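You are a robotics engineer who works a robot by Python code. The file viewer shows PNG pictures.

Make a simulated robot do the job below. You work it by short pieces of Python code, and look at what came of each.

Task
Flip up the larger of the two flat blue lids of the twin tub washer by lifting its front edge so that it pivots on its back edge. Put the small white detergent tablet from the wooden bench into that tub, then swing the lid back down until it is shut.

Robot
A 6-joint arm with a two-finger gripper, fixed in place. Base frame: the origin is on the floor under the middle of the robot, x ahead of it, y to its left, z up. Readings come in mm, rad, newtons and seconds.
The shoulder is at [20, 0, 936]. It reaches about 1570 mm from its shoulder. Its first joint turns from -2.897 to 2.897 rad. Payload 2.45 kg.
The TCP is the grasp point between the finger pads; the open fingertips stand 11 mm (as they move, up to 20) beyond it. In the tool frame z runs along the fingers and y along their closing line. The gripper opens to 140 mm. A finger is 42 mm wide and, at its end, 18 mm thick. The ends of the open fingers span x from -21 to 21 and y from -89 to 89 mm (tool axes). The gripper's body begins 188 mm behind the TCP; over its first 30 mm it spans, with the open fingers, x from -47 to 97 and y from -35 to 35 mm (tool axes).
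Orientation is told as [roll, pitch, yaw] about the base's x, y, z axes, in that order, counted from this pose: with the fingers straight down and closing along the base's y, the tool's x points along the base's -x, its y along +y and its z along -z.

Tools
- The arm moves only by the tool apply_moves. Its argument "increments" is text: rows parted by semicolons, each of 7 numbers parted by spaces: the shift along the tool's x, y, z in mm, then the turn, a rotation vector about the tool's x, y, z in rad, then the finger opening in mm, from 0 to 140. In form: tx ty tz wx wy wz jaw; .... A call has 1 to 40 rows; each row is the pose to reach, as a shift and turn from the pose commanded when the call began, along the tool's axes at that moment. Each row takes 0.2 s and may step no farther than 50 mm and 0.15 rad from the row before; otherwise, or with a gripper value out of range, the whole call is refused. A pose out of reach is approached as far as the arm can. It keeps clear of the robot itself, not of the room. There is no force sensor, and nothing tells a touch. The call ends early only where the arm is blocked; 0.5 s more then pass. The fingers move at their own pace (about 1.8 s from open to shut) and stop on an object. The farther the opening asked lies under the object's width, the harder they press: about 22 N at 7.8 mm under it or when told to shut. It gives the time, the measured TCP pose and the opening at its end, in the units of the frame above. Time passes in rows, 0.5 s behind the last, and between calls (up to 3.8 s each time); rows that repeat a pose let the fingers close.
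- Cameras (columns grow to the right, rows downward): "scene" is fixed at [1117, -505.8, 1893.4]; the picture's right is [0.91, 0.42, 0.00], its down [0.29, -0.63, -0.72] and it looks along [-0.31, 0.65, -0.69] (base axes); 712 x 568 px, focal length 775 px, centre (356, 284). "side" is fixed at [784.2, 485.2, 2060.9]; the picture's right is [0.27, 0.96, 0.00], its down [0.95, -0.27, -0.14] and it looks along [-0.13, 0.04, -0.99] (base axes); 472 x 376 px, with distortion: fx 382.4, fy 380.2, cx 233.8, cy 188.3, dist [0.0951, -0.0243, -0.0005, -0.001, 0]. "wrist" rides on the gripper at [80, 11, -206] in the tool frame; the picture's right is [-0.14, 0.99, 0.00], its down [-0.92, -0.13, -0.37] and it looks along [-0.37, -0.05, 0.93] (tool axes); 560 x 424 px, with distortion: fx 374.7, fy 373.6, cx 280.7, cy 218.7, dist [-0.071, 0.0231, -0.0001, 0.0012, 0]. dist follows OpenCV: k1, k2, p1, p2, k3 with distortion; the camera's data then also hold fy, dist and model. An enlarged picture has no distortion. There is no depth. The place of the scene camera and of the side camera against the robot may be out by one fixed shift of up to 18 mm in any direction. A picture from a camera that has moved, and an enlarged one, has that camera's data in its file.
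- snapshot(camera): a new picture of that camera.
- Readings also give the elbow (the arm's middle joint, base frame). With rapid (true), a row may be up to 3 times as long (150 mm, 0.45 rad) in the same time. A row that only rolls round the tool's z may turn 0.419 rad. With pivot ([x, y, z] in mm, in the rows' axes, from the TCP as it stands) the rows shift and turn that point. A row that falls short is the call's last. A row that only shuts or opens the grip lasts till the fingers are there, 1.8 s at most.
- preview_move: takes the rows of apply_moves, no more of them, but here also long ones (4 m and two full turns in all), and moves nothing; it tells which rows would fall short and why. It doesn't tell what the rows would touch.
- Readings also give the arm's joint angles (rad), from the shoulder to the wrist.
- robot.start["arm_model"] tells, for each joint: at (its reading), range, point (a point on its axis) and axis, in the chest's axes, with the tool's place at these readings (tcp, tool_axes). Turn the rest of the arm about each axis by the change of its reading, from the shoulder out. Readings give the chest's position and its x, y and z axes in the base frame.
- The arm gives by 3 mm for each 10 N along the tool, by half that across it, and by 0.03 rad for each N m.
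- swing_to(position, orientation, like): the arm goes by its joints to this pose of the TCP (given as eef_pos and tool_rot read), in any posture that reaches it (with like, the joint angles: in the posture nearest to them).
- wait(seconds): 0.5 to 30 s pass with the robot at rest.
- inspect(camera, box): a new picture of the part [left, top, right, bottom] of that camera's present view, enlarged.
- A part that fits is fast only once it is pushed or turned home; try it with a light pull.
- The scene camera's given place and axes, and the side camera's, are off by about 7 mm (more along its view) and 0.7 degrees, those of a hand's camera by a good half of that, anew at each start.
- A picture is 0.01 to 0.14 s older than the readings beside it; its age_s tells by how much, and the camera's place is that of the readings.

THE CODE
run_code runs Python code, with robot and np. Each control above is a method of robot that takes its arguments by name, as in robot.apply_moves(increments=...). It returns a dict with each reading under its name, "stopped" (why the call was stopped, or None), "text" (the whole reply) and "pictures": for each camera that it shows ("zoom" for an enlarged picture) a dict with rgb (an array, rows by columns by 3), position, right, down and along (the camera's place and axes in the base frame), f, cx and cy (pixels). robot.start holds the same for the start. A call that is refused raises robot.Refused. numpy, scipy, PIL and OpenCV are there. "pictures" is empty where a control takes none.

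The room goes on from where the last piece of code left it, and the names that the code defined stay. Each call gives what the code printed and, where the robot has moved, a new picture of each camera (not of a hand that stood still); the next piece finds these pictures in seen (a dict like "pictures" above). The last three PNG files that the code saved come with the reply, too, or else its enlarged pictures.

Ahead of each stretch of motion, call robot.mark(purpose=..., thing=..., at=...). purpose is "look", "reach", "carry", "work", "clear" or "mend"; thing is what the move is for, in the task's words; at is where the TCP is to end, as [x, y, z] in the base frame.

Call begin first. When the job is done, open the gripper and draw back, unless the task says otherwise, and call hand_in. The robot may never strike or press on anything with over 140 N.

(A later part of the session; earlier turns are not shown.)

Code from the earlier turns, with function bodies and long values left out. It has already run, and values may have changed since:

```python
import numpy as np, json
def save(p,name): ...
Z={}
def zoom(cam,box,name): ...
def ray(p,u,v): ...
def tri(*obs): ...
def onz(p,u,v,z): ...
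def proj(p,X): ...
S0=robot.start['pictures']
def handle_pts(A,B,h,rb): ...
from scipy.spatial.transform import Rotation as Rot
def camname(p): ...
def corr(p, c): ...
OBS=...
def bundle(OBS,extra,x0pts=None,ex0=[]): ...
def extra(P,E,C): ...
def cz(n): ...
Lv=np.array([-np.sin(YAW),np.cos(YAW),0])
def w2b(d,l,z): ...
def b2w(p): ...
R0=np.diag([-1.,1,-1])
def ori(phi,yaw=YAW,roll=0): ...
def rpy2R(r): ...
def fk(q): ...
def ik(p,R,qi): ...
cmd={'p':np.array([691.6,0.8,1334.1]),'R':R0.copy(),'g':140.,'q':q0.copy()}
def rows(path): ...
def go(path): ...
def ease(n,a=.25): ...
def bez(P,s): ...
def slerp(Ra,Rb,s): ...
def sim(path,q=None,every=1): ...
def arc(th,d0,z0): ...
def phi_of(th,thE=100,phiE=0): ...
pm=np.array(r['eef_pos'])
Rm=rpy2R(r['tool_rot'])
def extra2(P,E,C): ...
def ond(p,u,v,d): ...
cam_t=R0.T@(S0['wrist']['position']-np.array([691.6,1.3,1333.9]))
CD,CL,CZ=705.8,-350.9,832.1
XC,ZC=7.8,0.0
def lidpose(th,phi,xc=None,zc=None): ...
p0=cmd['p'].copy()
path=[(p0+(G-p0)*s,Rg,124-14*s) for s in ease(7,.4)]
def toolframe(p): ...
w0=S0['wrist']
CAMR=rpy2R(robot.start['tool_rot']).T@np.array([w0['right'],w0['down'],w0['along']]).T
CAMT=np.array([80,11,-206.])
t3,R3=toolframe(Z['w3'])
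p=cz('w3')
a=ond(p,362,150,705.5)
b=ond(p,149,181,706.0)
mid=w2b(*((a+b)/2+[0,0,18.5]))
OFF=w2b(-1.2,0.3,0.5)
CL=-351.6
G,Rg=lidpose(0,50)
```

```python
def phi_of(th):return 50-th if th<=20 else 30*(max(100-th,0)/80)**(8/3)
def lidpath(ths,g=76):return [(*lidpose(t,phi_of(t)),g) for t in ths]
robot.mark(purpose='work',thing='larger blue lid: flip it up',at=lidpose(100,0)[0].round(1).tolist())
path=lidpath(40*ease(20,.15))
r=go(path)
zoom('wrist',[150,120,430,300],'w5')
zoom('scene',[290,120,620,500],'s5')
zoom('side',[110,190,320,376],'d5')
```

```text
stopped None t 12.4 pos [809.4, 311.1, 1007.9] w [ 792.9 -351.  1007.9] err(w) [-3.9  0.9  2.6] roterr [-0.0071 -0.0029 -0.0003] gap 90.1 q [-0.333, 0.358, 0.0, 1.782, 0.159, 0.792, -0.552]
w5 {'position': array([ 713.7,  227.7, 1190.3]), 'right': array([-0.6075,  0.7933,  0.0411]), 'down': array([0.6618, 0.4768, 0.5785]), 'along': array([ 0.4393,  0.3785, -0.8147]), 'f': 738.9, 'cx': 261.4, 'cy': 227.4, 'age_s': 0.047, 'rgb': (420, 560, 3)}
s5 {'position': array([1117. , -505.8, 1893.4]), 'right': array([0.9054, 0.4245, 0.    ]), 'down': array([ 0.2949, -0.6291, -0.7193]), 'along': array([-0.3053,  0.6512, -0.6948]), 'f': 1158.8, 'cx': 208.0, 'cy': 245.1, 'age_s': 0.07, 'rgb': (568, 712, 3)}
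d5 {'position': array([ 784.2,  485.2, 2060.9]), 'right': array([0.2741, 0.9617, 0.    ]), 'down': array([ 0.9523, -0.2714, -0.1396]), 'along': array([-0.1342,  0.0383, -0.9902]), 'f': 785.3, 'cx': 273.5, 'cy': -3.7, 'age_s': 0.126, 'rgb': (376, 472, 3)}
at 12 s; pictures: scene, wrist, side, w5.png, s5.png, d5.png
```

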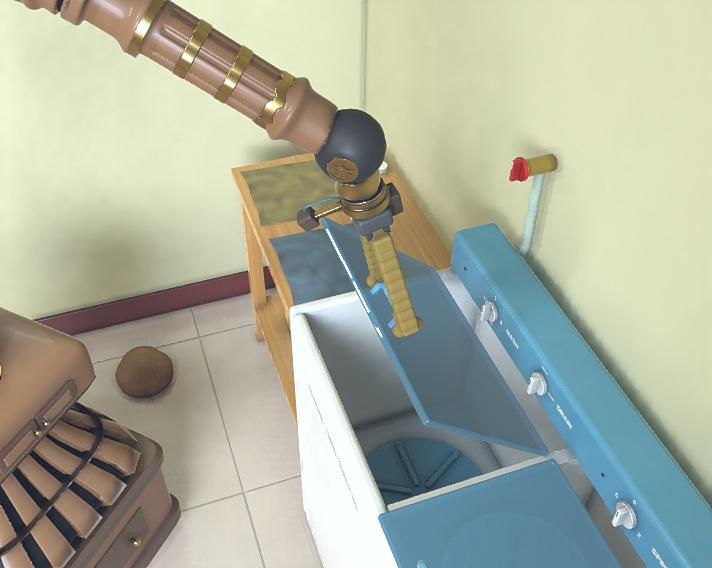

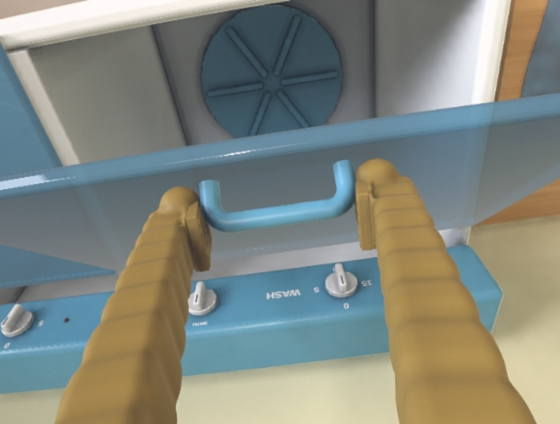

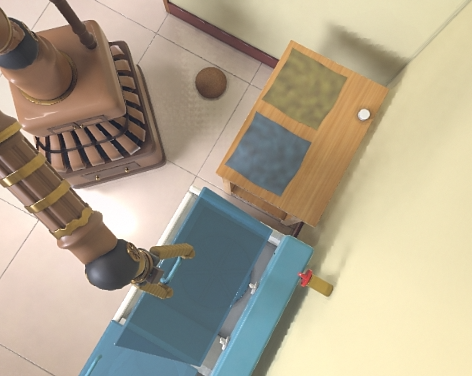

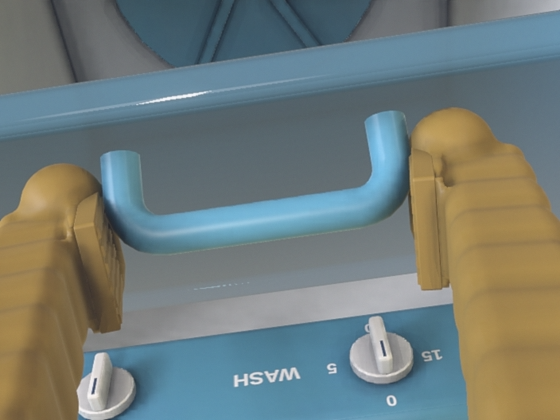

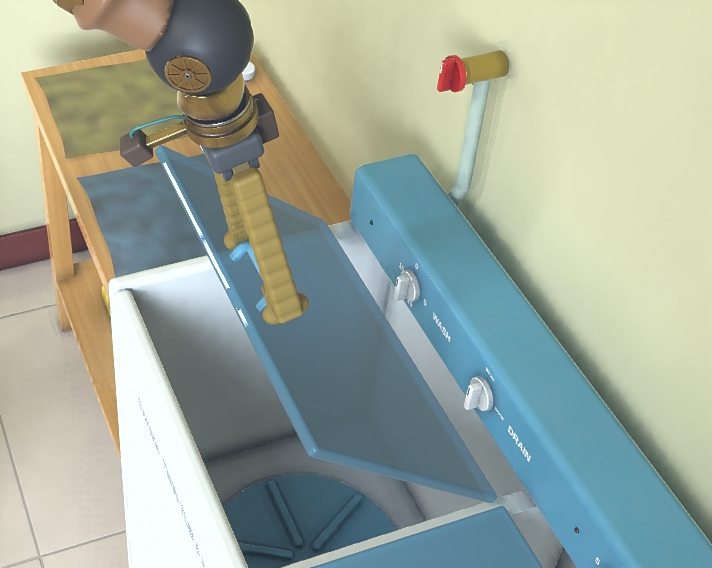

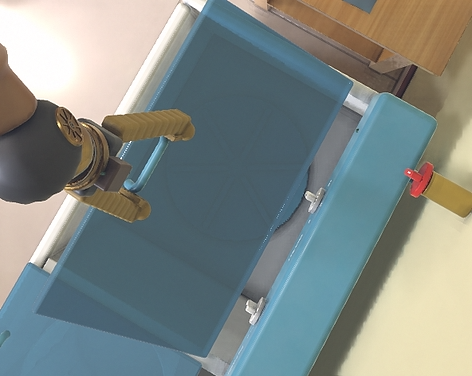

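```python
def feet3d(p,uvL,uvR,span=80.3):
    oL,dL=ray(p,*uvL);oR,dR=ray(p,*uvR)
    A=np.c_[dL,-dR];t=np.linalg.lstsq(A,Lv*span,rcond=None)[0]
    return b2w(oL+t[0]*dL),b2w(oR+t[1]*dR)
print('w2',feet3d(cz('w2_handle'),(457.5,122),(85.5,176.5)))
print('w4',feet3d(cz('w4'),(385,124),(122,162)))
print('w5',feet3d(cz('w5'),(386,117),(121,157)))
def onl(p,u,v,l):
    o,dd=ray(p,u,v);return b2w(o+dd*(l-o@Lv)/(dd@Lv))
print('FR',[ (b2w(x[0]),x[1]) for x in [tri((cz('s5'),313,455),(cz('d5'),35,311))]])
print('BR',[ (b2w(x[0]),x[1]) for x in [tri((cz('s5'),497,498),(cz('d5'),204,357))]])
print('closed FR/BR', b2w(onz(cz('d_FR'),145,159,811)), b2w(onz(cz('d_lid'),199,360,811)))
Z['w5full']=seen['wrist'];Z['s5full']=seen['scene']
x=tri((cz('w5full'),272,85),(cz('s5full'),420,490));print('pulsator',b2w(x[0]),x[1])
zoom('scene',[500,410,620,505],'s5_BR')
zoom('wrist',[0,0,560,200],'w5_tub')
zoom('scene',[345,400,505,520],'s5_tub')
```

```text
w2 (array([ 705.4, -310.8,  813.4]), array([ 705.7, -391. ,  814. ]))
w4 (array([ 705.7, -311.4,  815. ]), array([ 706. , -391.7,  815.6]))
w5 (array([ 773.3, -311.6,  993.2]), array([ 774.2, -391.9,  993.6]))
FR [(array([ 750.2, -586.4,  997.1]), [0.1, 0.1])]
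BR [(array([ 983.1, -587. ,  811.4]), [1.7, 1.7])]
closed FR/BR [ 678.4 -587.6  811. ] [ 985.5 -586.5  811. ]
pulsator [ 885.8 -357.1  390.1] [2.0, 2.0]
s5_BR {'position': array([1117. , -505.8, 1893.4]), 'right': array([0.9054, 0.4245, 0.    ]), 'down': array([ 0.2949, -0.6291, -0.7193]), 'along': array([-0.3053,  0.6512, -0.6948]), 'f': 4600.0, 'cx': -854.4, 'cy': -745.4, 'age_s': 0.07, 'rgb': (568, 712, 3)}
w5_tub {'position': array([ 713.7,  227.7, 1190.3]), 'right': array([-0.6075,  0.7933,  0.0411]), 'down': array([0.6618, 0.4768, 0.5785]), 'along': array([ 0.4393,  0.3785, -0.8147]), 'f': 356.8, 'cx': 281.6, 'cy': 221.1, 'age_s': 0.047, 'rgb': (420, 560, 3)}
s5_tub {'position': array([1117. , -505.8, 1893.4]), 'right': array([0.9054, 0.4245, 0.    ]), 'down': array([ 0.2949, -0.6291, -0.7193]), 'along': array([-0.3053,  0.6512, -0.6948]), 'f': 3450.0, 'cx': 48.9, 'cy': -499.2, 'age_s': 0.07, 'rgb': (568, 712, 3)}
at 12 s; pictures: s5_BR.png, w5_tub.png, s5_tub.png
```

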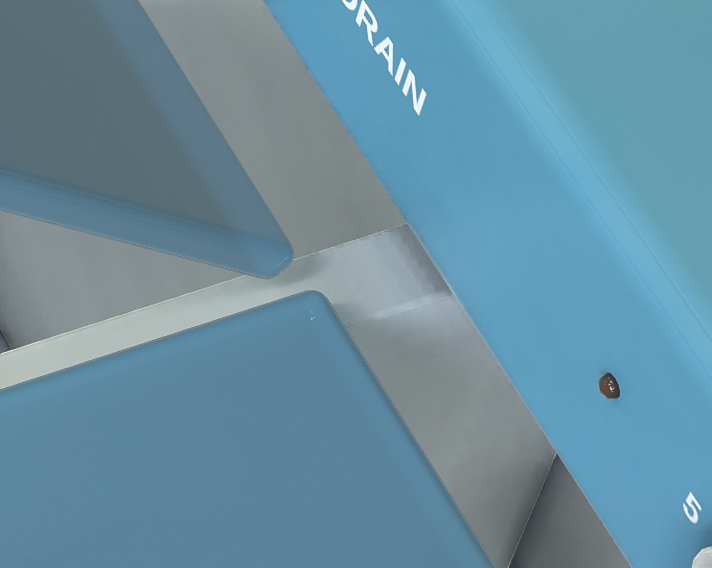

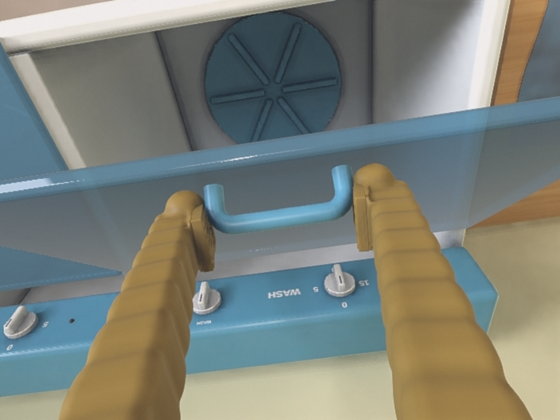

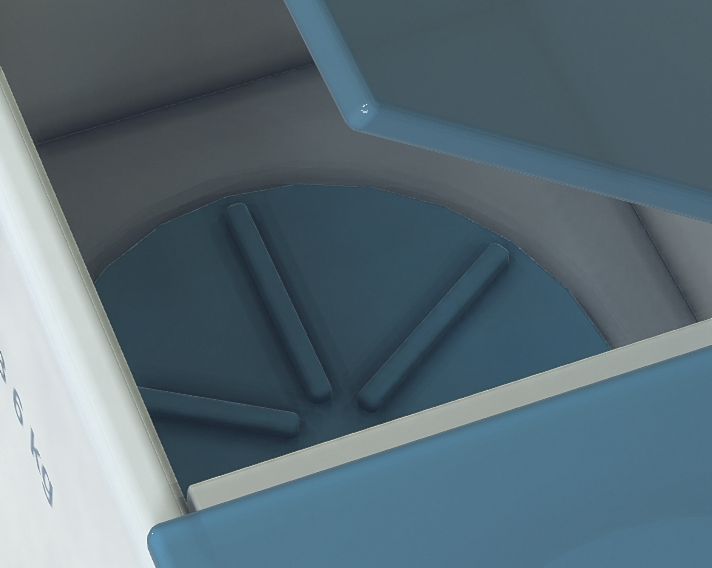

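```python
pa=lidpose(40,phi_of(40))[0]
HING=np.array([984.,808.5])
dlt=pa-lidpose(40,phi_of(40))[0];print(b2w(dlt))
ths=40+54*ease(17,.25)
path=[(p+dlt*max(0,1-(t-40)/15),R,g) for (p,R,g),t in zip(lidpath(ths),ths)]
r=go(path)
zoom('wrist',[150,120,430,300],'w6')
zoom('scene',[400,60,680,480],'s6')
zoom('side',[150,190,360,376],'d6')
```

```text
[ 2.  -0.  -1.5]
stopped None t 16.4 pos [983.0, 483.4, 1086.6] w [1037.5 -351.5 1086.6] err(w) [1.6 0.4 2.7] roterr [-0.001   0.0025  0.0017] gap 77.3 q [-0.464, 0.777, 0.0, 0.871, 0.002, 1.496, -0.318]
w6 {'position': array([ 918.4,  434.9, 1291. ]), 'right': array([-5.992e-01,  8.006e-01,  6.000e-04]), 'down': array([0.7449, 0.5572, 0.3669]), 'along': array([ 0.2934,  0.2203, -0.9302]), 'f': 738.9, 'cx': 261.4, 'cy': 227.4, 'age_s': 0.025, 'rgb': (420, 560, 3)}
s6 {'position': array([1117. , -505.8, 1893.4]), 'right': array([0.9054, 0.4245, 0.    ]), 'down': array([ 0.2949, -0.6291, -0.7193]), 'along': array([-0.3053,  0.6512, -0.6948]), 'f': 1048.5, 'cx': 230.6, 'cy': 302.9, 'age_s': 0.081, 'rgb': (568, 712, 3)}
d6 {'position': array([ 784.2,  485.2, 2060.9]), 'right': array([0.2741, 0.9617, 0.    ]), 'down': array([ 0.9523, -0.2714, -0.1396]), 'along': array([-0.1342,  0.0383, -0.9902]), 'f': 785.3, 'cx': 193.1, 'cy': -3.7, 'age_s': 0.07, 'rgb': (376, 472, 3)}
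at 16 s; pictures: scene, wrist, side, w6.png, s6.png, d6.png
```

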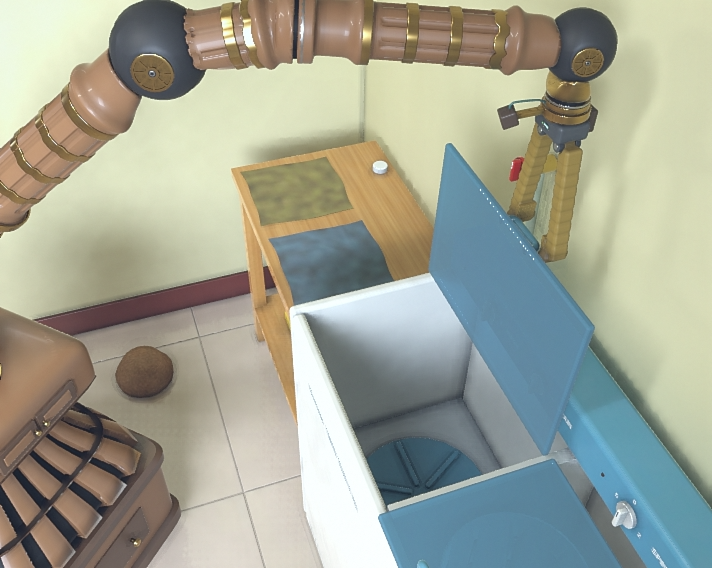

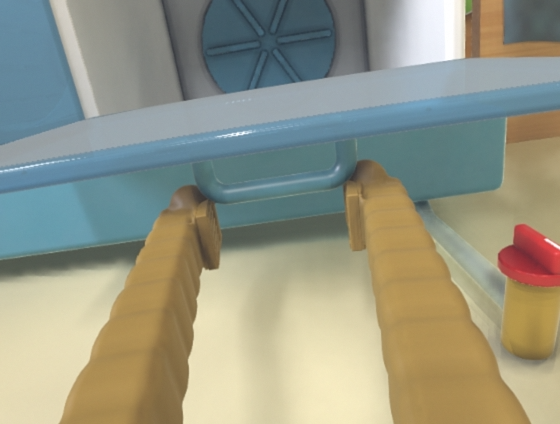

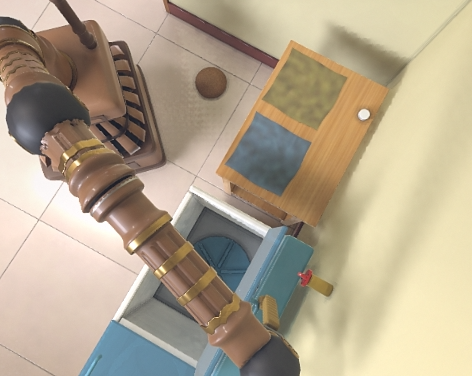

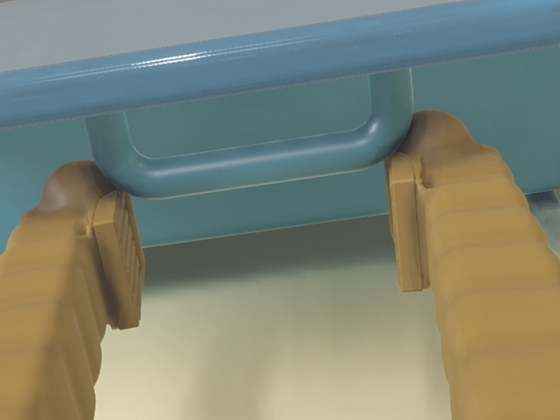

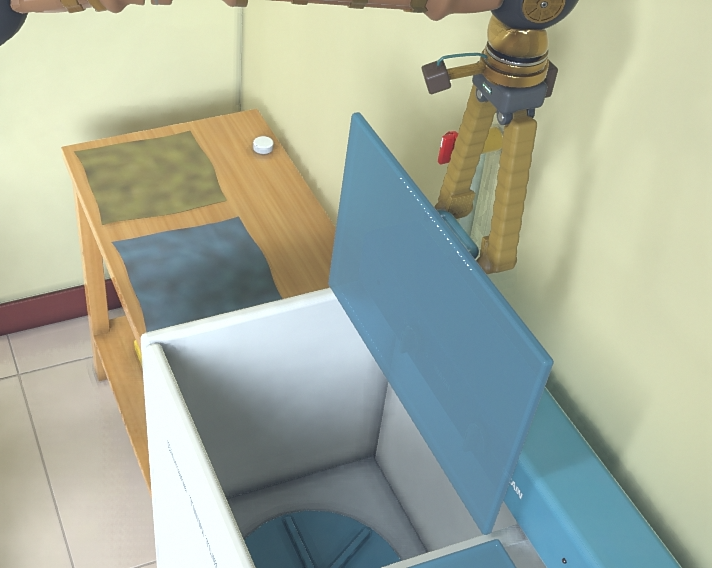

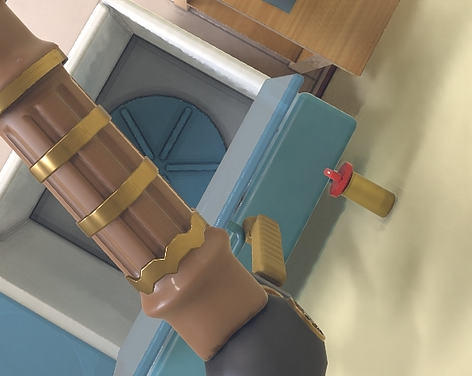

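```python
p=cz('w6')
print('legs',feet3d(p,(391,85),(108,130)))
s6=cz('s6')
for nm,uv,l in (('FLtop',(357,113),-115),('BL',(329,284),-115),('FRtop',(553,361),-587),('BR',(488,535),-587)):print(nm,onl(s6,*uv,l))
print(b2w(toolframe(Z['w6'])[0]))
zoom('scene',[490,190,610,285],'s6_h')
zoom('scene',[500,310,680,470],'s6_R')
zoom('side',[245,210,325,274],'d6_L')
```

```text
legs (array([1002.1, -310.8, 1084.9]), array([1003.3, -391.1, 1085.2]))
FLtop [ 988.8 -115.  1112.1]
BL [ 974.4 -115.   807.4]
FRtop [ 991.3 -587.  1114.1]
BR [ 980.6 -587.   805.6]
[1037.4 -351.  1084.9]
s6_h {'position': array([1117. , -505.8, 1893.4]), 'right': array([0.9054, 0.4245, 0.    ]), 'down': array([ 0.2949, -0.6291, -0.7193]), 'along': array([-0.3053,  0.6512, -0.6948]), 'f': 4600.0, 'cx': -795.1, 'cy': 559.9, 'age_s': 0.081, 'rgb': (568, 712, 3)}
s6_R {'position': array([1117. , -505.8, 1893.4]), 'right': array([0.9054, 0.4245, 0.    ]), 'down': array([ 0.2949, -0.6291, -0.7193]), 'along': array([-0.3053,  0.6512, -0.6948]), 'f': 2752.3, 'cx': -474.7, 'cy': -92.3, 'age_s': 0.081, 'rgb': (568, 712, 3)}
d6_L {'position': array([ 784.2,  485.2, 2060.9]), 'right': array([0.2741, 0.9617, 0.    ]), 'down': array([ 0.9523, -0.2714, -0.1396]), 'along': array([-0.1342,  0.0383, -0.9902]), 'f': 2244.6, 'cx': -63.2, 'cy': -127.7, 'age_s': 0.07, 'rgb': (376, 472, 3)}
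at 16 s; pictures: s6_h.png, s6_R.png, d6_L.png
```

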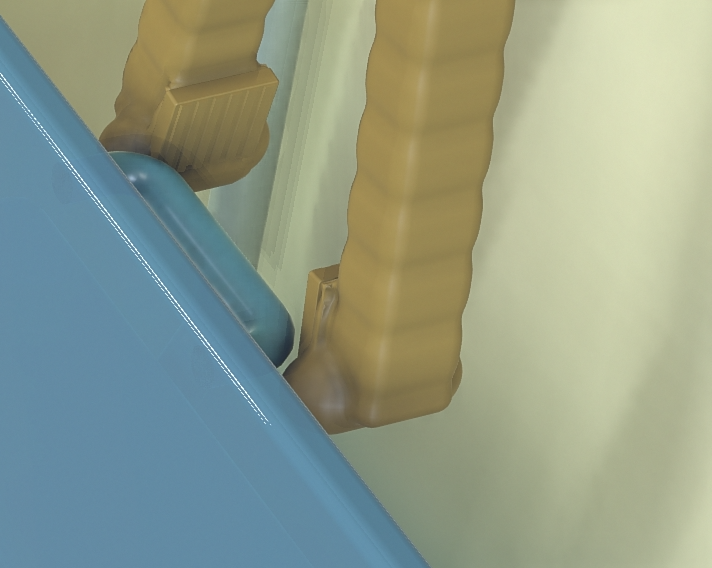

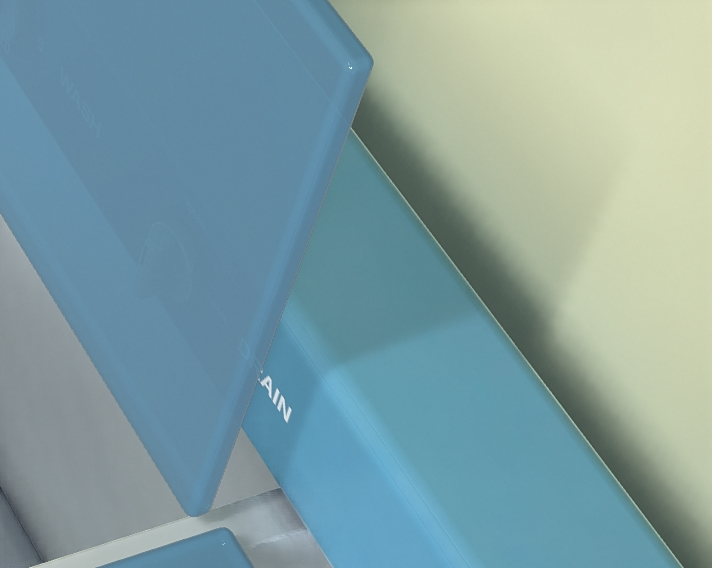

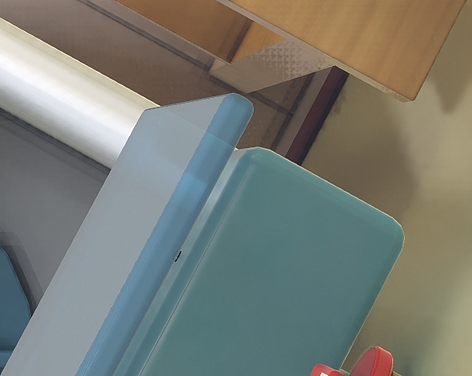

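```python
ths=94+4*ease(4,.4)
r=go(lidpath(ths))
zoom('wrist',[150,120,430,300],'w7')
zoom('scene',[500,310,680,470],'s7_R')
s=cz('s6_R');print(onl(s,360,62,-584),onl(s,200,508,-584))
```

```text
stopped None t 17.5 pos [996.4, 494.8, 1081.8] w [1055.1 -352.8 1081.8] err(w) [-0.  -0.9  1.6] roterr [ 0.      0.001  -0.0013] gap 76.0 q [-0.469, 0.817, 0.0, 0.801, 0.0, 1.524, -0.316]
w7 {'position': array([ 932.3,  447.3, 1287.3]), 'right': array([-0.6022,  0.7984, -0.001 ]), 'down': array([0.7422, 0.5604, 0.3676]), 'along': array([ 0.294 ,  0.2206, -0.93  ]), 'f': 738.9, 'cx': 261.4, 'cy': 227.4, 'age_s': 0.045, 'rgb': (420, 560, 3)}
s7_R {'position': array([1117. , -505.8, 1893.4]), 'right': array([0.9054, 0.4245, 0.    ]), 'down': array([ 0.2949, -0.6291, -0.7193]), 'along': array([-0.3053,  0.6512, -0.6948]), 'f': 2752.3, 'cx': -474.7, 'cy': -92.3, 'age_s': 0.101, 'rgb': (568, 712, 3)}
[ 988.8 -584.  1110.9] [ 981.2 -584.   808.3]
at 18 s; pictures: scene, wrist, side, w7.png, s7_R.png
```

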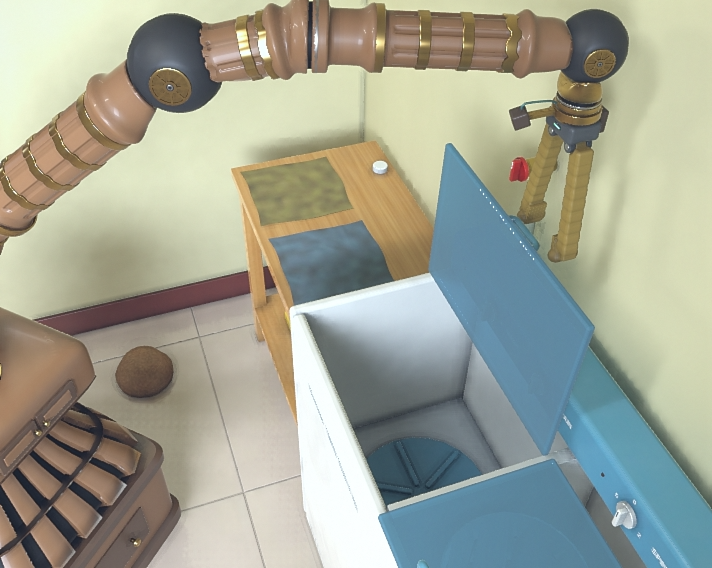

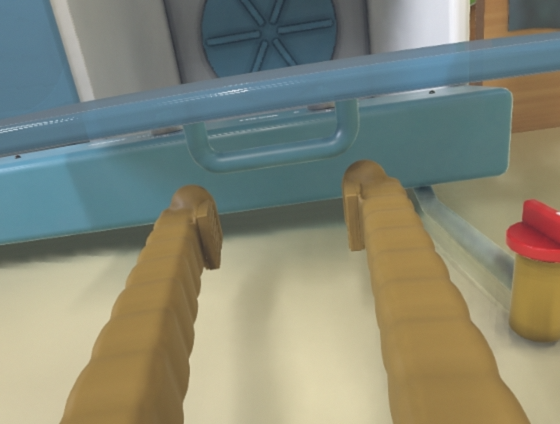

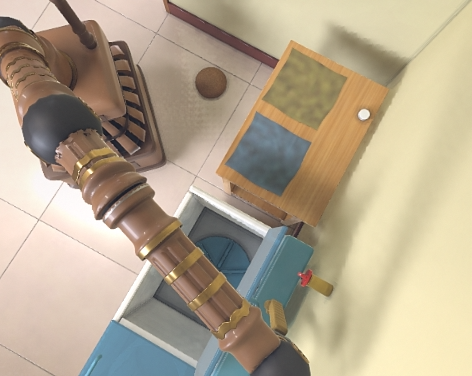

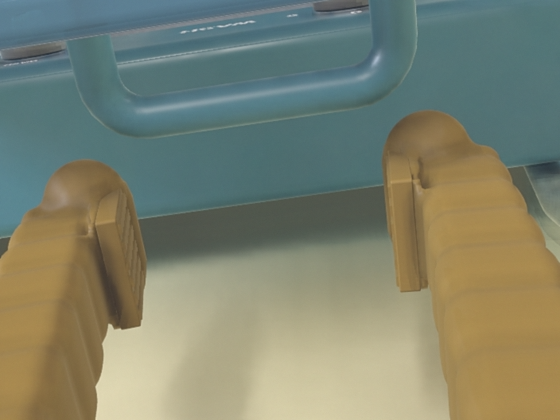

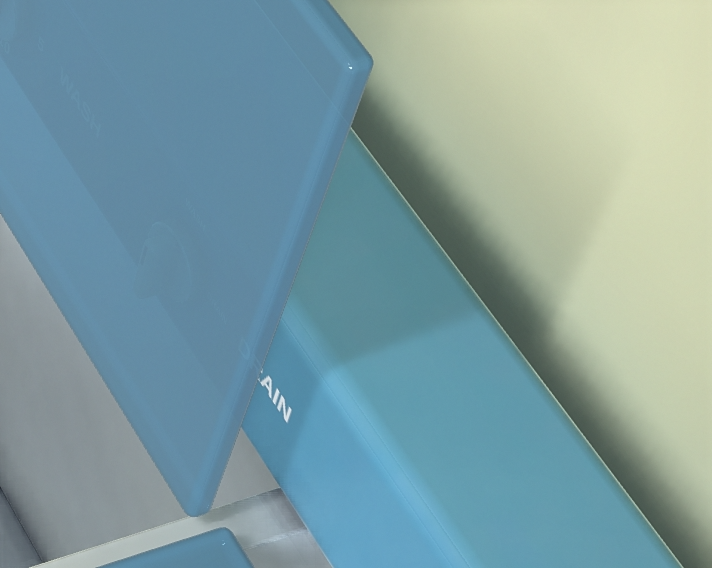

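```python
from scipy.interpolate import CubicSpline, PchipInterpolator
def spline(pts,n,a=.2):
    pts=np.array(pts,float);t=np.r_[0,np.cumsum(np.linalg.norm(np.diff(pts,axis=0),axis=1))]
    cs=PchipInterpolator(t,pts);tt=np.linspace(0,t[-1],2000);X=cs(tt)
    L=np.r_[0,np.cumsum(np.linalg.norm(np.diff(X,axis=0),axis=1))]
    s=ease(n,a);return [cs(np.interp(x*L[-1],L,tt)) for x in s],s,L[-1]
OFF=w2b(-0.5,0,1.5)
TAB=np.array([1085.7,441.6,668.7]);Rt=ori(4)
Gt=w2b(TAB[0],TAB[1],673);PREt=Gt-Rt[:,2]*80
pts=[cmd['p'],w2b(1054,-345,1135),w2b(1046,-285,1180),w2b(1040,-150,1188),w2b(1042,50,1130),w2b(1058,290,965),w2b(1074,420,820),PREt]
X,s,Ln=spline(pts,29,.17);print(Ln)
Rc=cmd['R'].copy()
path=[(x,slerp(Rc,Rt,t),76-6*t) for x,t in zip(X,s)]
q=sim(path,every=2)
rows(path);
```

```text
1039.7116866944143
0 [1055.1 -351.8 1086.8] [-0.47  0.82  0.    0.79  0.    1.53 -0.31] dq 0.01 wrist [1054.9 -351.8 1406.8] elb [ 530.4 -181.6 1379.9]
2 [1054.  -345.2 1134.2] [-0.48  0.82  0.    0.7   0.    1.62 -0.31] dq 0.05 wrist [1052.9 -345.2 1454.2] elb [ 531.7 -179.1 1379.3]
4 [1046.2 -287.1 1179.7] [-0.52  0.77  0.    0.72  0.    1.65 -0.26] dq 0.03 wrist [1043.4 -287.1 1499.6] elb [ 517.6 -147.7 1405.4]
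6 [1041.4 -205.8 1186.7] [-0.6   0.71  0.    0.82  0.    1.6  -0.19] dq 0.04 wrist [1036.8 -205.8 1506.6] elb [ 498.8 -105.  1434.4]
8 [1039.6 -124.1 1186.5] [-0.68  0.68  0.    0.88  0.    1.56 -0.11] dq 0.04 wrist [1033.3 -124.1 1506.5] elb [ 487.1  -65.1 1451. ]
10 [1039.7  -44.7 1167.5] [-0.75  0.66  0.    0.95  0.    1.51 -0.03] dq 0.04 wrist [1031.5  -44.7 1487.4] elb [ 480.4  -28.1 1459.4]
12 [1041.3   31.4 1137.7] [-0.83  0.66  0.    1.   -0.    1.45  0.04] dq 0.04 wrist [1031.5   31.5 1457.6] elb [ 479.9    6.8 1459.6]
14 [1044.5  105.4 1103. ] [-0.9   0.67  0.    1.04 -0.    1.39  0.12] dq 0.04 wrist [1032.8  105.4 1422.8] elb [ 485.3   41.2 1452.2]
16 [1048.5  174.2 1058.9] [-0.97  0.7   0.    1.06 -0.01  1.33  0.18] dq 0.03 wrist [1035.1  174.2 1378.7] elb [ 495.3   74.7 1438.2]
18 [1053.3  238.8 1009. ] [-1.03  0.74  0.    1.07 -0.01  1.28  0.25] dq 0.03 wrist [1038.2  238.8 1328.6] elb [ 509.1  108.2 1417.3]
20 [1059.   300.5  955.7] [-1.08  0.8   0.    1.07 -0.02  1.22  0.3 ] dq 0.03 wrist [1042.1  300.6 1275.2] elb [ 525.6  142.5 1389.4]
22 [1065.1  360.4  900.3] [-1.13  0.86  0.    1.04 -0.02  1.18  0.36] dq 0.03 wrist [1046.4  360.4 1219.7] elb [ 543.1  177.8 1354.4]
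24 [1072.1  410.9  837.3] [-1.17  0.93  0.    1.01 -0.03  1.14  0.4 ] dq 0.04 wrist [1051.6  410.9 1156.6] elb [ 561.6  210.2 1312.6]
26 [1078.1  435.7  777. ] [-1.19  0.99  0.    1.   -0.03  1.09  0.42] dq 0.03 wrist [1056.2  435.7 1096.3] elb [ 577.1  228.9 1276.4]
28 [1080.1  441.6  752.8] [-1.2   1.02  0.    0.99 -0.03  1.07  0.43] dq 0.01 wrist [1057.8  441.6 1072. ] elb [ 582.9  234.3 1262.6]
at 18 s; pictures: none, as the robot has not moved
```

```python
robot.mark(purpose='reach',thing='small white detergent tablet',at=Gt.round(1).tolist())
r=go(path)
u,v=proj(cz(robot.snapshot(camera='wrist')['pictures']['wrist']),w2b(*TAB));print(u,v)
zoom('wrist',[int(u)-70,int(v)-50,int(u)+70,int(v)+56],'w8')
zoom('scene',[320,80,440,200],'s8')
```

```text
stopped None t 23.9 pos [456.8, 1075.6, 754.5] w [1082.8  439.4  754.5] err(w) [ 2.7 -2.2  1.7] roterr [ 0.0011 -0.0012  0.0016] gap 70.5 q [-1.194, 1.018, 0.0, 0.991, -0.033, 1.066, 0.428]
284.1415169659539 173.25256284603782
w8 {'position': array([ 382. , 1016.6,  953.1]), 'right': array([-0.5991,  0.8005,  0.0101]), 'down': array([0.7238, 0.5361, 0.4345]), 'along': array([ 0.3425,  0.2677, -0.9006]), 'f': 1469.4, 'cx': 267.1, 'cy': 379.2, 'age_s': 0.03, 'rgb': (420, 560, 3)}
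s8 {'position': array([1117. , -505.8, 1893.4]), 'right': array([0.9054, 0.4245, 0.    ]), 'down': array([ 0.2949, -0.6291, -0.7193]), 'along': array([-0.3053,  0.6512, -0.6948]), 'f': 3669.7, 'cx': 242.4, 'cy': 965.6, 'age_s': 0.119, 'rgb': (568, 712, 3)}
at 24 s; pictures: scene, wrist, side, w8.png, s8.png
```

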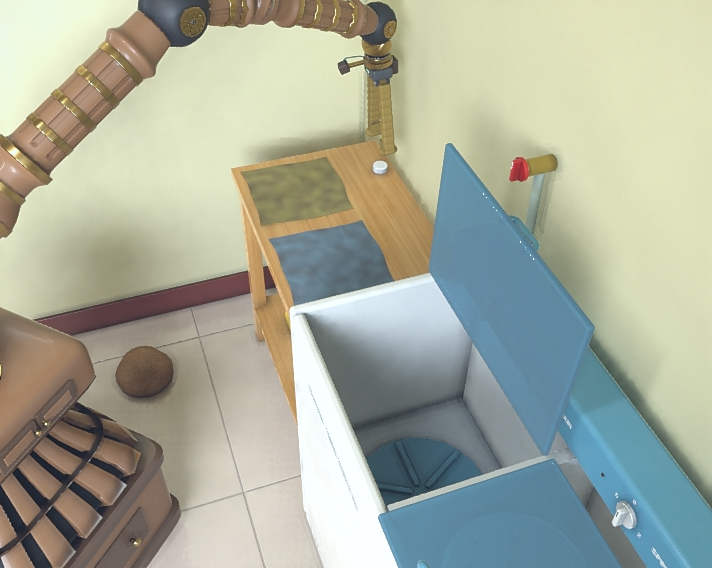

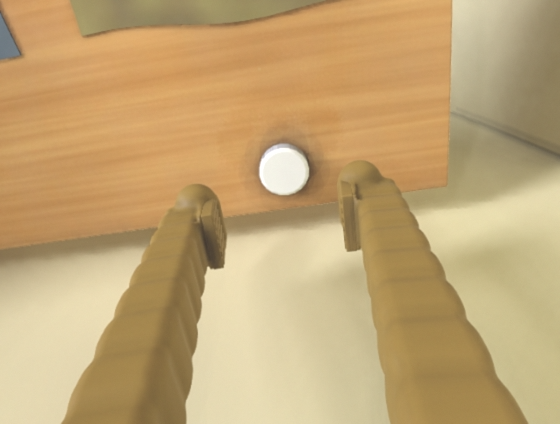

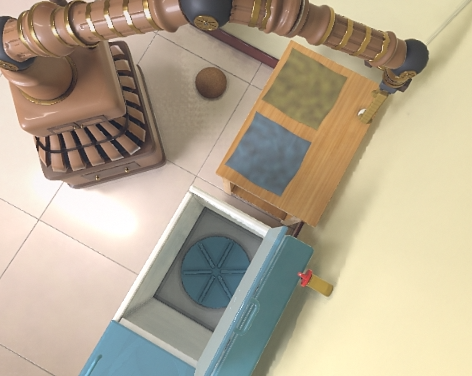

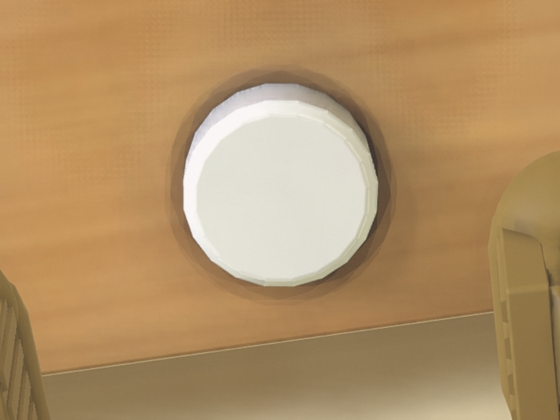

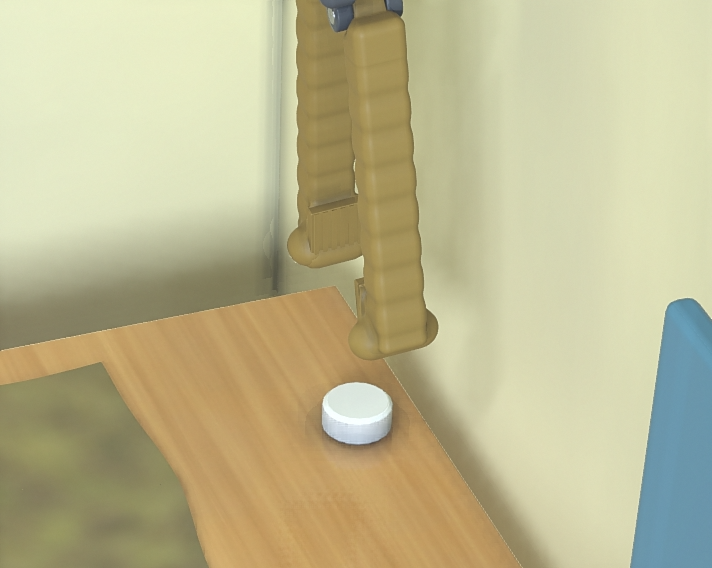

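```python
Z['w8full']=seen['wrist']
zoom('wrist',[400,145,494,216],'w8c')
zoom('side',[335,70,415,134],'d8')
```

```text
w8c {'position': array([ 382. , 1016.6,  953.1]), 'right': array([-0.5991,  0.8005,  0.0101]), 'down': array([0.7238, 0.5361, 0.4345]), 'along': array([ 0.3425,  0.2677, -0.9006]), 'f': 2142.3, 'cx': -686.4, 'cy': 433.8, 'age_s': 0.03, 'rgb': (420, 560, 3)}
d8 {'position': array([ 784.2,  485.2, 2060.9]), 'right': array([0.2741, 0.9617, 0.    ]), 'down': array([ 0.9523, -0.2714, -0.1396]), 'along': array([-0.1342,  0.0383, -0.9902]), 'f': 2258.5, 'cx': -583.5, 'cy': 692.4, 'age_s': 0.108, 'rgb': (376, 472, 3)}
at 24 s; pictures: w8c.png, d8.png
```

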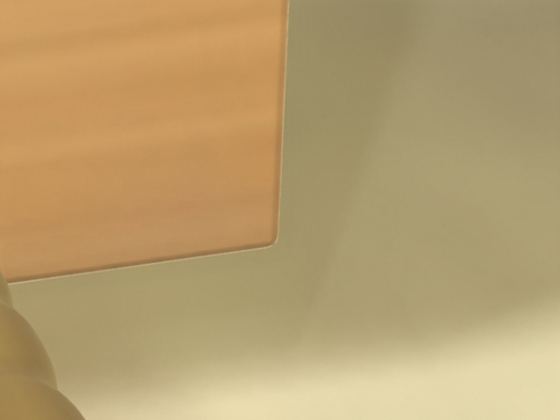

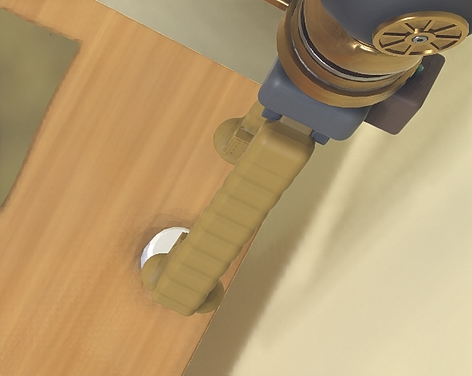

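```python
OBS['tab'].append(('w8',280,197));OBS['bench'].append(('w8c',276,244))
OBS['tip8N']=[('s8',367,340),('d8',163,273)]
OBS['tip8F']=[('s8',307,246),('d8',233,138)]
t8,R8=toolframe(Z['w8']);print(b2w(t8));t8=(t8+np.array(r['eef_pos']))/2
def extra3(P,E,C):
    rr=extra2(P,E,C)
    rr+=list((P['tip8F']-t8-R8@(E[0],E[1]-36,E[2]+7.5))/2)+list((P['tip8N']-t8-R8@(E[0],-E[1]+36,E[2]+7.5))/2)
    return rr
(C,P,E),(sC,sP,_),sol=bundle(OBS,extra3,ex0=[13,80,2])
print(sol.cost,np.abs(sol.fun).max(),E)
for k in C:print(k,C[k].round(4))
for k in ('hL','hR','tab','bench','tapbase','tip8N','tip8F'):print(k,b2w(P[k]),sP[k].round(1))
for k in('tip8N','tip8F'):print((R8.T@(P[k]-t8)).round(1))
zt=P['tab'][2];p=cz('w8');print('dia',np.linalg.norm(onz(p,183,195,zt-2)-onz(p,378,192,zt-2)))
p=cz('s_tab');o,d=ray(p,357,347);n=P['tab'][:2]-o[:2];n/=np.linalg.norm(n)
t=((P['tab'][:2]-o[:2])@n-19.5)/(d[:2]@n);print('bottom z',(o+t*d)[2])
```

```text
[1083.2  439.5  753.6]
19.993244071392382 1.9225381239222974 [12.71446445 82.2822267  -0.09795027]
s [ 7.9060e-01  4.5703e+00 -5.1778e+00 -3.3000e-03  5.9000e-03 -1.0800e-02]
d [-5.4470e-01 -2.5494e+00  5.6005e+00 -3.0000e-04 -3.0000e-03  3.1000e-03]
w [-7.6540e-01  2.0069e+00  2.2963e+00  3.7000e-03  1.0000e-04  2.1000e-03]
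hL [ 705.5 -310.8  813.9] [0.9 1.  1. ]
hR [ 706.  -391.1  814.1] [1. 1. 1.]
tab [1085.2  441.6  669.2] [0.9 0.8 1.8]
bench [1124.3  580.1  649.8] [0.9 1.7 2.6]
tapbase [1154.8 -197.9 1090.2] [1.5 2.4 3.3]
tip8N [1070.7  392.2  745.3] [1.  1.1 1.7]
tip8F [1070.2  487.6  746.6] [1.1 1.2 1.7]
[ 12.7 -47.3   7.7]
[13.4 48.1  6.5]
dia 39.52163964209994
bottom z 652.3171787282906
at 24 s; pictures: none, as the robot has not moved
```

```python
OFF=w2b(2.5,-1.8,1.6)
Gt=w2b(1085.0,441.6,673.0)-OFF
p0=cmd['p'].copy()
r=go([(p0+(Gt-p0)*s,Rt,70-12*s) for s in ease(7,.4)])
zoom('wrist',[190,140,380,284],'w9')
zoom('scene',[335,125,425,197],'s9')
print(b2w(toolframe(Z['w9'])[0]))
```

```text
stopped None t 25.6 pos [454.3, 1076.9, 672.9] w [1082.   442.1  672.9] err(w) [-0.5 -1.3  1.5] roterr [0.0021 0.0018 0.0016] gap 58.8 q [-1.196, 1.082, 0.0, 1.007, -0.035, 0.993, 0.433]
w9 {'position': array([ 379.5, 1019.7,  873.2]), 'right': array([-0.6003,  0.7998,  0.007 ]), 'down': array([0.7233, 0.5392, 0.4314]), 'along': array([ 0.3413,  0.264 , -0.9022]), 'f': 1081.8, 'cx': 267.6, 'cy': 229.6, 'age_s': 0.034, 'rgb': (420, 560, 3)}
s9 {'position': array([1117. , -505.8, 1893.4]), 'right': array([0.9054, 0.4245, 0.    ]), 'down': array([ 0.2949, -0.6291, -0.7193]), 'along': array([-0.3053,  0.6512, -0.6948]), 'f': 6116.1, 'cx': 166.7, 'cy': 1254.3, 'age_s': 0.091, 'rgb': (568, 712, 3)}
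[1082.8  443.   673.3]
at 26 s; pictures: scene, wrist, side, w9.png, s9.png
```

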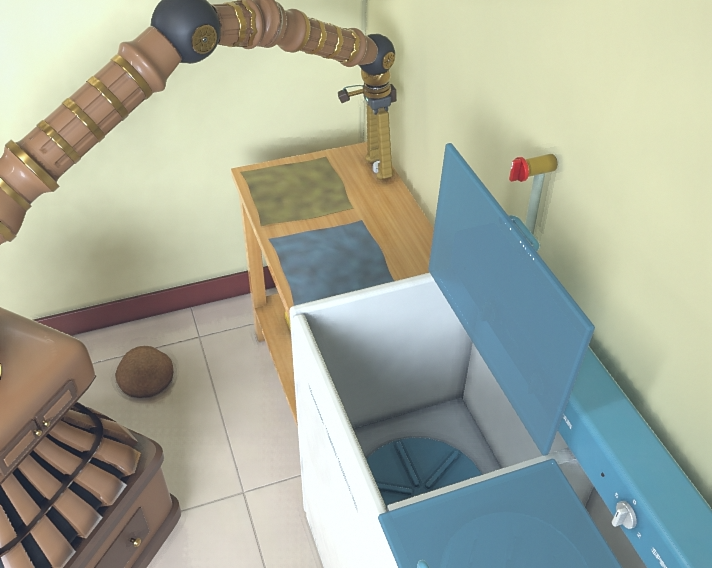

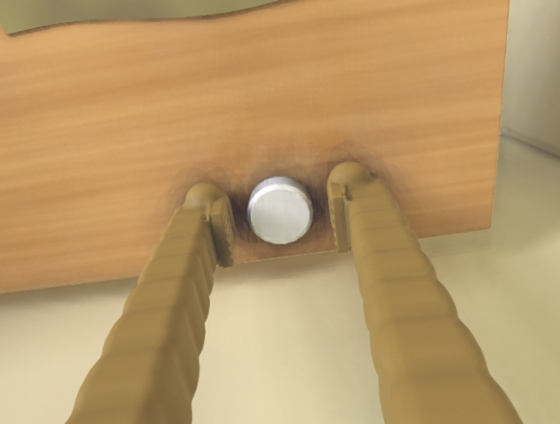

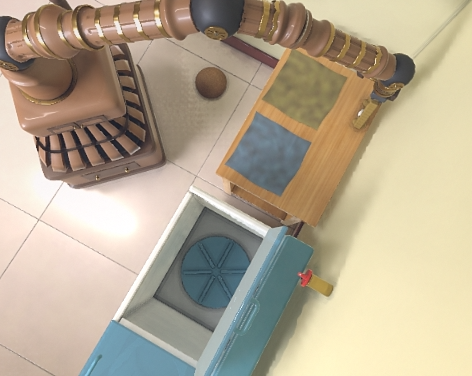

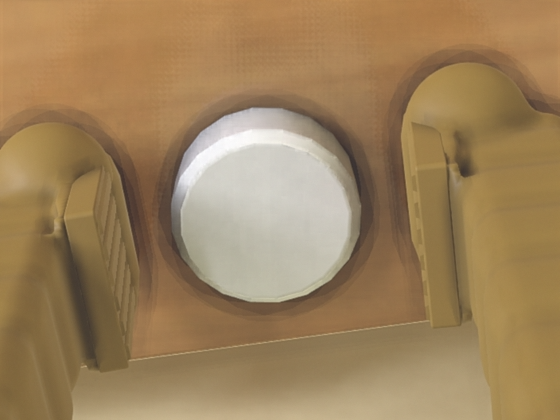

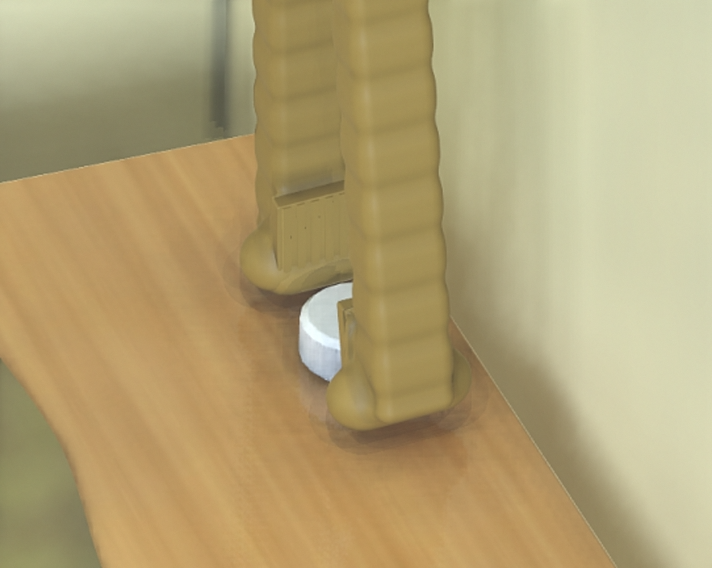

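```python
Gt=Gt+w2b(2,-0.5,-0.7)
r=go([(Gt,Rt,50),(Gt,Rt,38),(Gt,Rt,31),(Gt,Rt,31)])
zoom('wrist',[190,140,380,284],'w10')
zoom('side',[140,190,290,350],'d10')
zoom('scene',[345,385,515,520],'s10')
```

```text
stopped None t 27.1 pos [455.5, 1078.6, 672.2] w [1084.   442.5  672.2] err(w) [-0.5 -0.4  1.5] roterr [0.0021 0.0018 0.0016] gap 37.7 q [-1.196, 1.086, 0.0, 1.0, -0.035, 0.995, 0.433]
w10 {'position': array([ 380.2, 1021.9,  872.8]), 'right': array([-0.5997,  0.8002,  0.0073]), 'down': array([0.724 , 0.5386, 0.431 ]), 'along': array([ 0.341 ,  0.2637, -0.9024]), 'f': 1081.8, 'cx': 267.6, 'cy': 229.6, 'age_s': 0.039, 'rgb': (420, 560, 3)}
d10 {'position': array([ 784.2,  485.2, 2060.9]), 'right': array([0.2741, 0.9617, 0.    ]), 'down': array([ 0.9523, -0.2714, -0.1396]), 'along': array([-0.1342,  0.0383, -0.9902]), 'f': 908.4, 'cx': 279.9, 'cy': -4.2, 'age_s': 0.117, 'rgb': (376, 472, 3)}
s10 {'position': array([1117. , -505.8, 1893.4]), 'right': array([0.9054, 0.4245, 0.    ]), 'down': array([ 0.2949, -0.6291, -0.7193]), 'along': array([-0.3053,  0.6512, -0.6948]), 'f': 3247.1, 'cx': 46.1, 'cy': -421.7, 'age_s': 0.062, 'rgb': (568, 712, 3)}
at 27 s; pictures: scene, wrist, side, w10.png, d10.png, s10.png
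```

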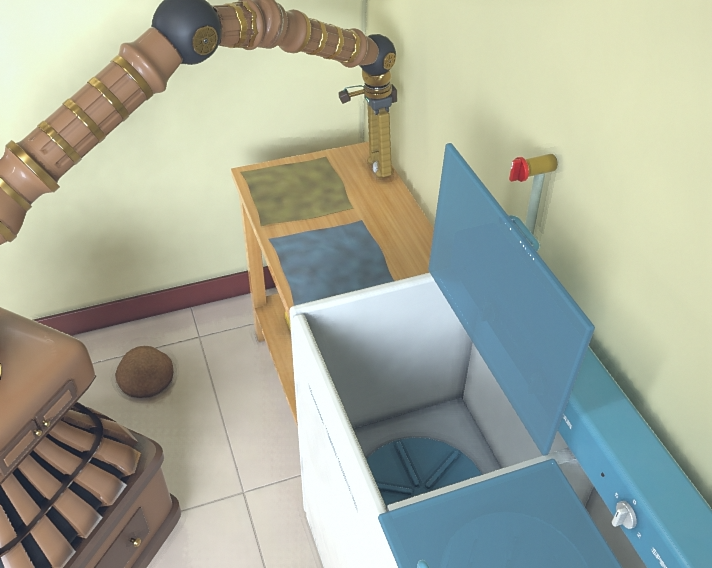

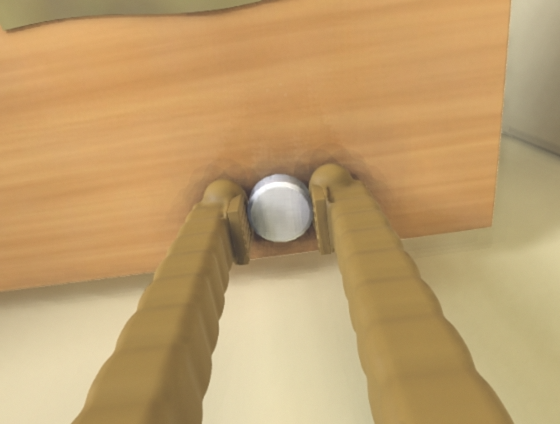

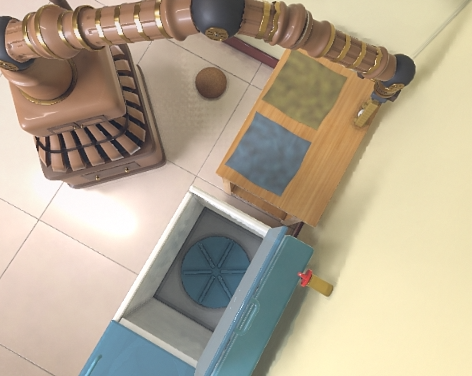

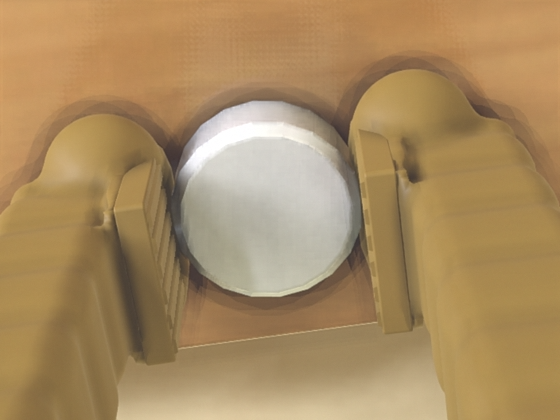

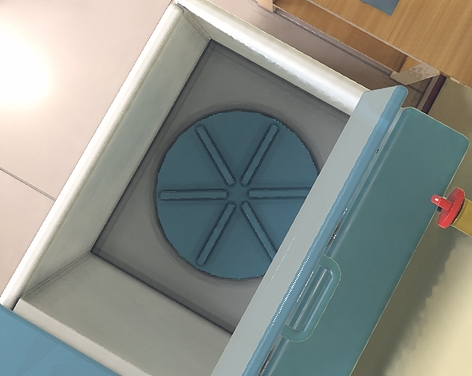

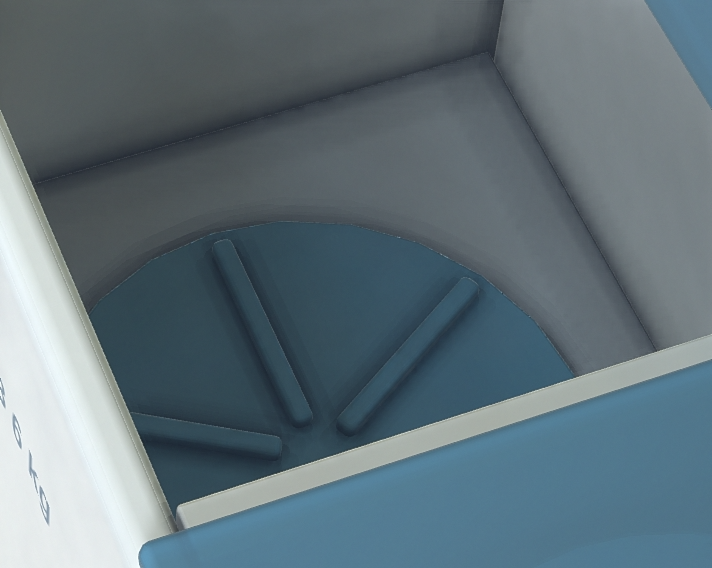

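```python
s,d,w=cz('s10'),cz('d10'),cz('w5_tub')
for nm,o in (('rib+L out',((s,223,243),(d,275,127),(w,338,82))),('rib+L in',((s,303,418),(d,245,183),(w,285,89))),('rib back-left out',((s,470,282),)),('rib front-left in',((s,276,445),(d,232,183),(w,278,80)))):
    if len(o)>1:
        x=tri(*o);print(nm,b2w(x[0]),x[1])
x=tri((d,212,39),(w,375,-8));print('FL floor?',b2w(x[0]),x[1])
for z in (370,380,390):
    print(z,'scene floor corner',b2w(onz(s,490,55,z)),'side FL',b2w(onz(d,212,39,z)),'FR',b2w(onz(d,90,252,z)),'centre',b2w(onz(d,238,194,z)),'rim',b2w(onz(d,156,194,z)),b2w(onz(d,238,110,z)), 'scene rim',b2w(onz(s,215,232,z)))
print('opening',b2w(onz(d,183,10,800)),b2w(onz(d,19,297,800)))
for uv in ((162,195),(200,127),(275,127),(200,262)):print(b2w(onz(d,*uv,392)))
```

```text
rib+L out [ 887.9 -217.5  378.3] [2.3, 3.0, 4.8]
rib+L in [ 888.4 -332.7  373.9] [0.9, 1.9, 2.6]
rib front-left in [ 867.4 -344.5  376.2] [0.7, 1.2, 1.6]
FL floor? [ 720.2 -144.7  442.7] [9.7, 9.7]
370 scene floor corner [1086.8 -145.   370. ] side FL [ 704.7 -135.1  370. ] FR [ 702.7 -576.9  370. ] centre [ 885.8 -357.9  370. ] rim [ 755.4 -430.4  370. ] [ 811.4 -225.9  370. ] scene rim [ 888.7 -206.8  370. ]
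380 scene floor corner [1082.5 -151.8  380. ] side FL [ 705.8 -135.5  380. ] FR [ 703.9 -574.7  380. ] centre [ 885.9 -357.   380. ] rim [ 756.2 -429.   380. ] [ 811.9 -225.8  380. ] scene rim [ 885.7 -213.1  380. ]
390 scene floor corner [1078.2 -158.3  390. ] side FL [ 706.9 -135.9  390. ] FR [ 705.  -572.5  390. ] centre [ 885.9 -356.1  390. ] rim [ 757.1 -427.8  390. ] [ 812.4 -225.6  390. ] scene rim [ 882.8 -219.3  390. ]
opening [ 698.  -137.9  800. ] [ 698.9 -578.9  800. ]
[ 767.5 -423.8  392. ]
[ 767.3 -285.7  392. ]
[ 886.2 -219.7  392. ]
[ 885.  -491.9  392. ]
at 27 s; pictures: none, as the robot has not moved
```

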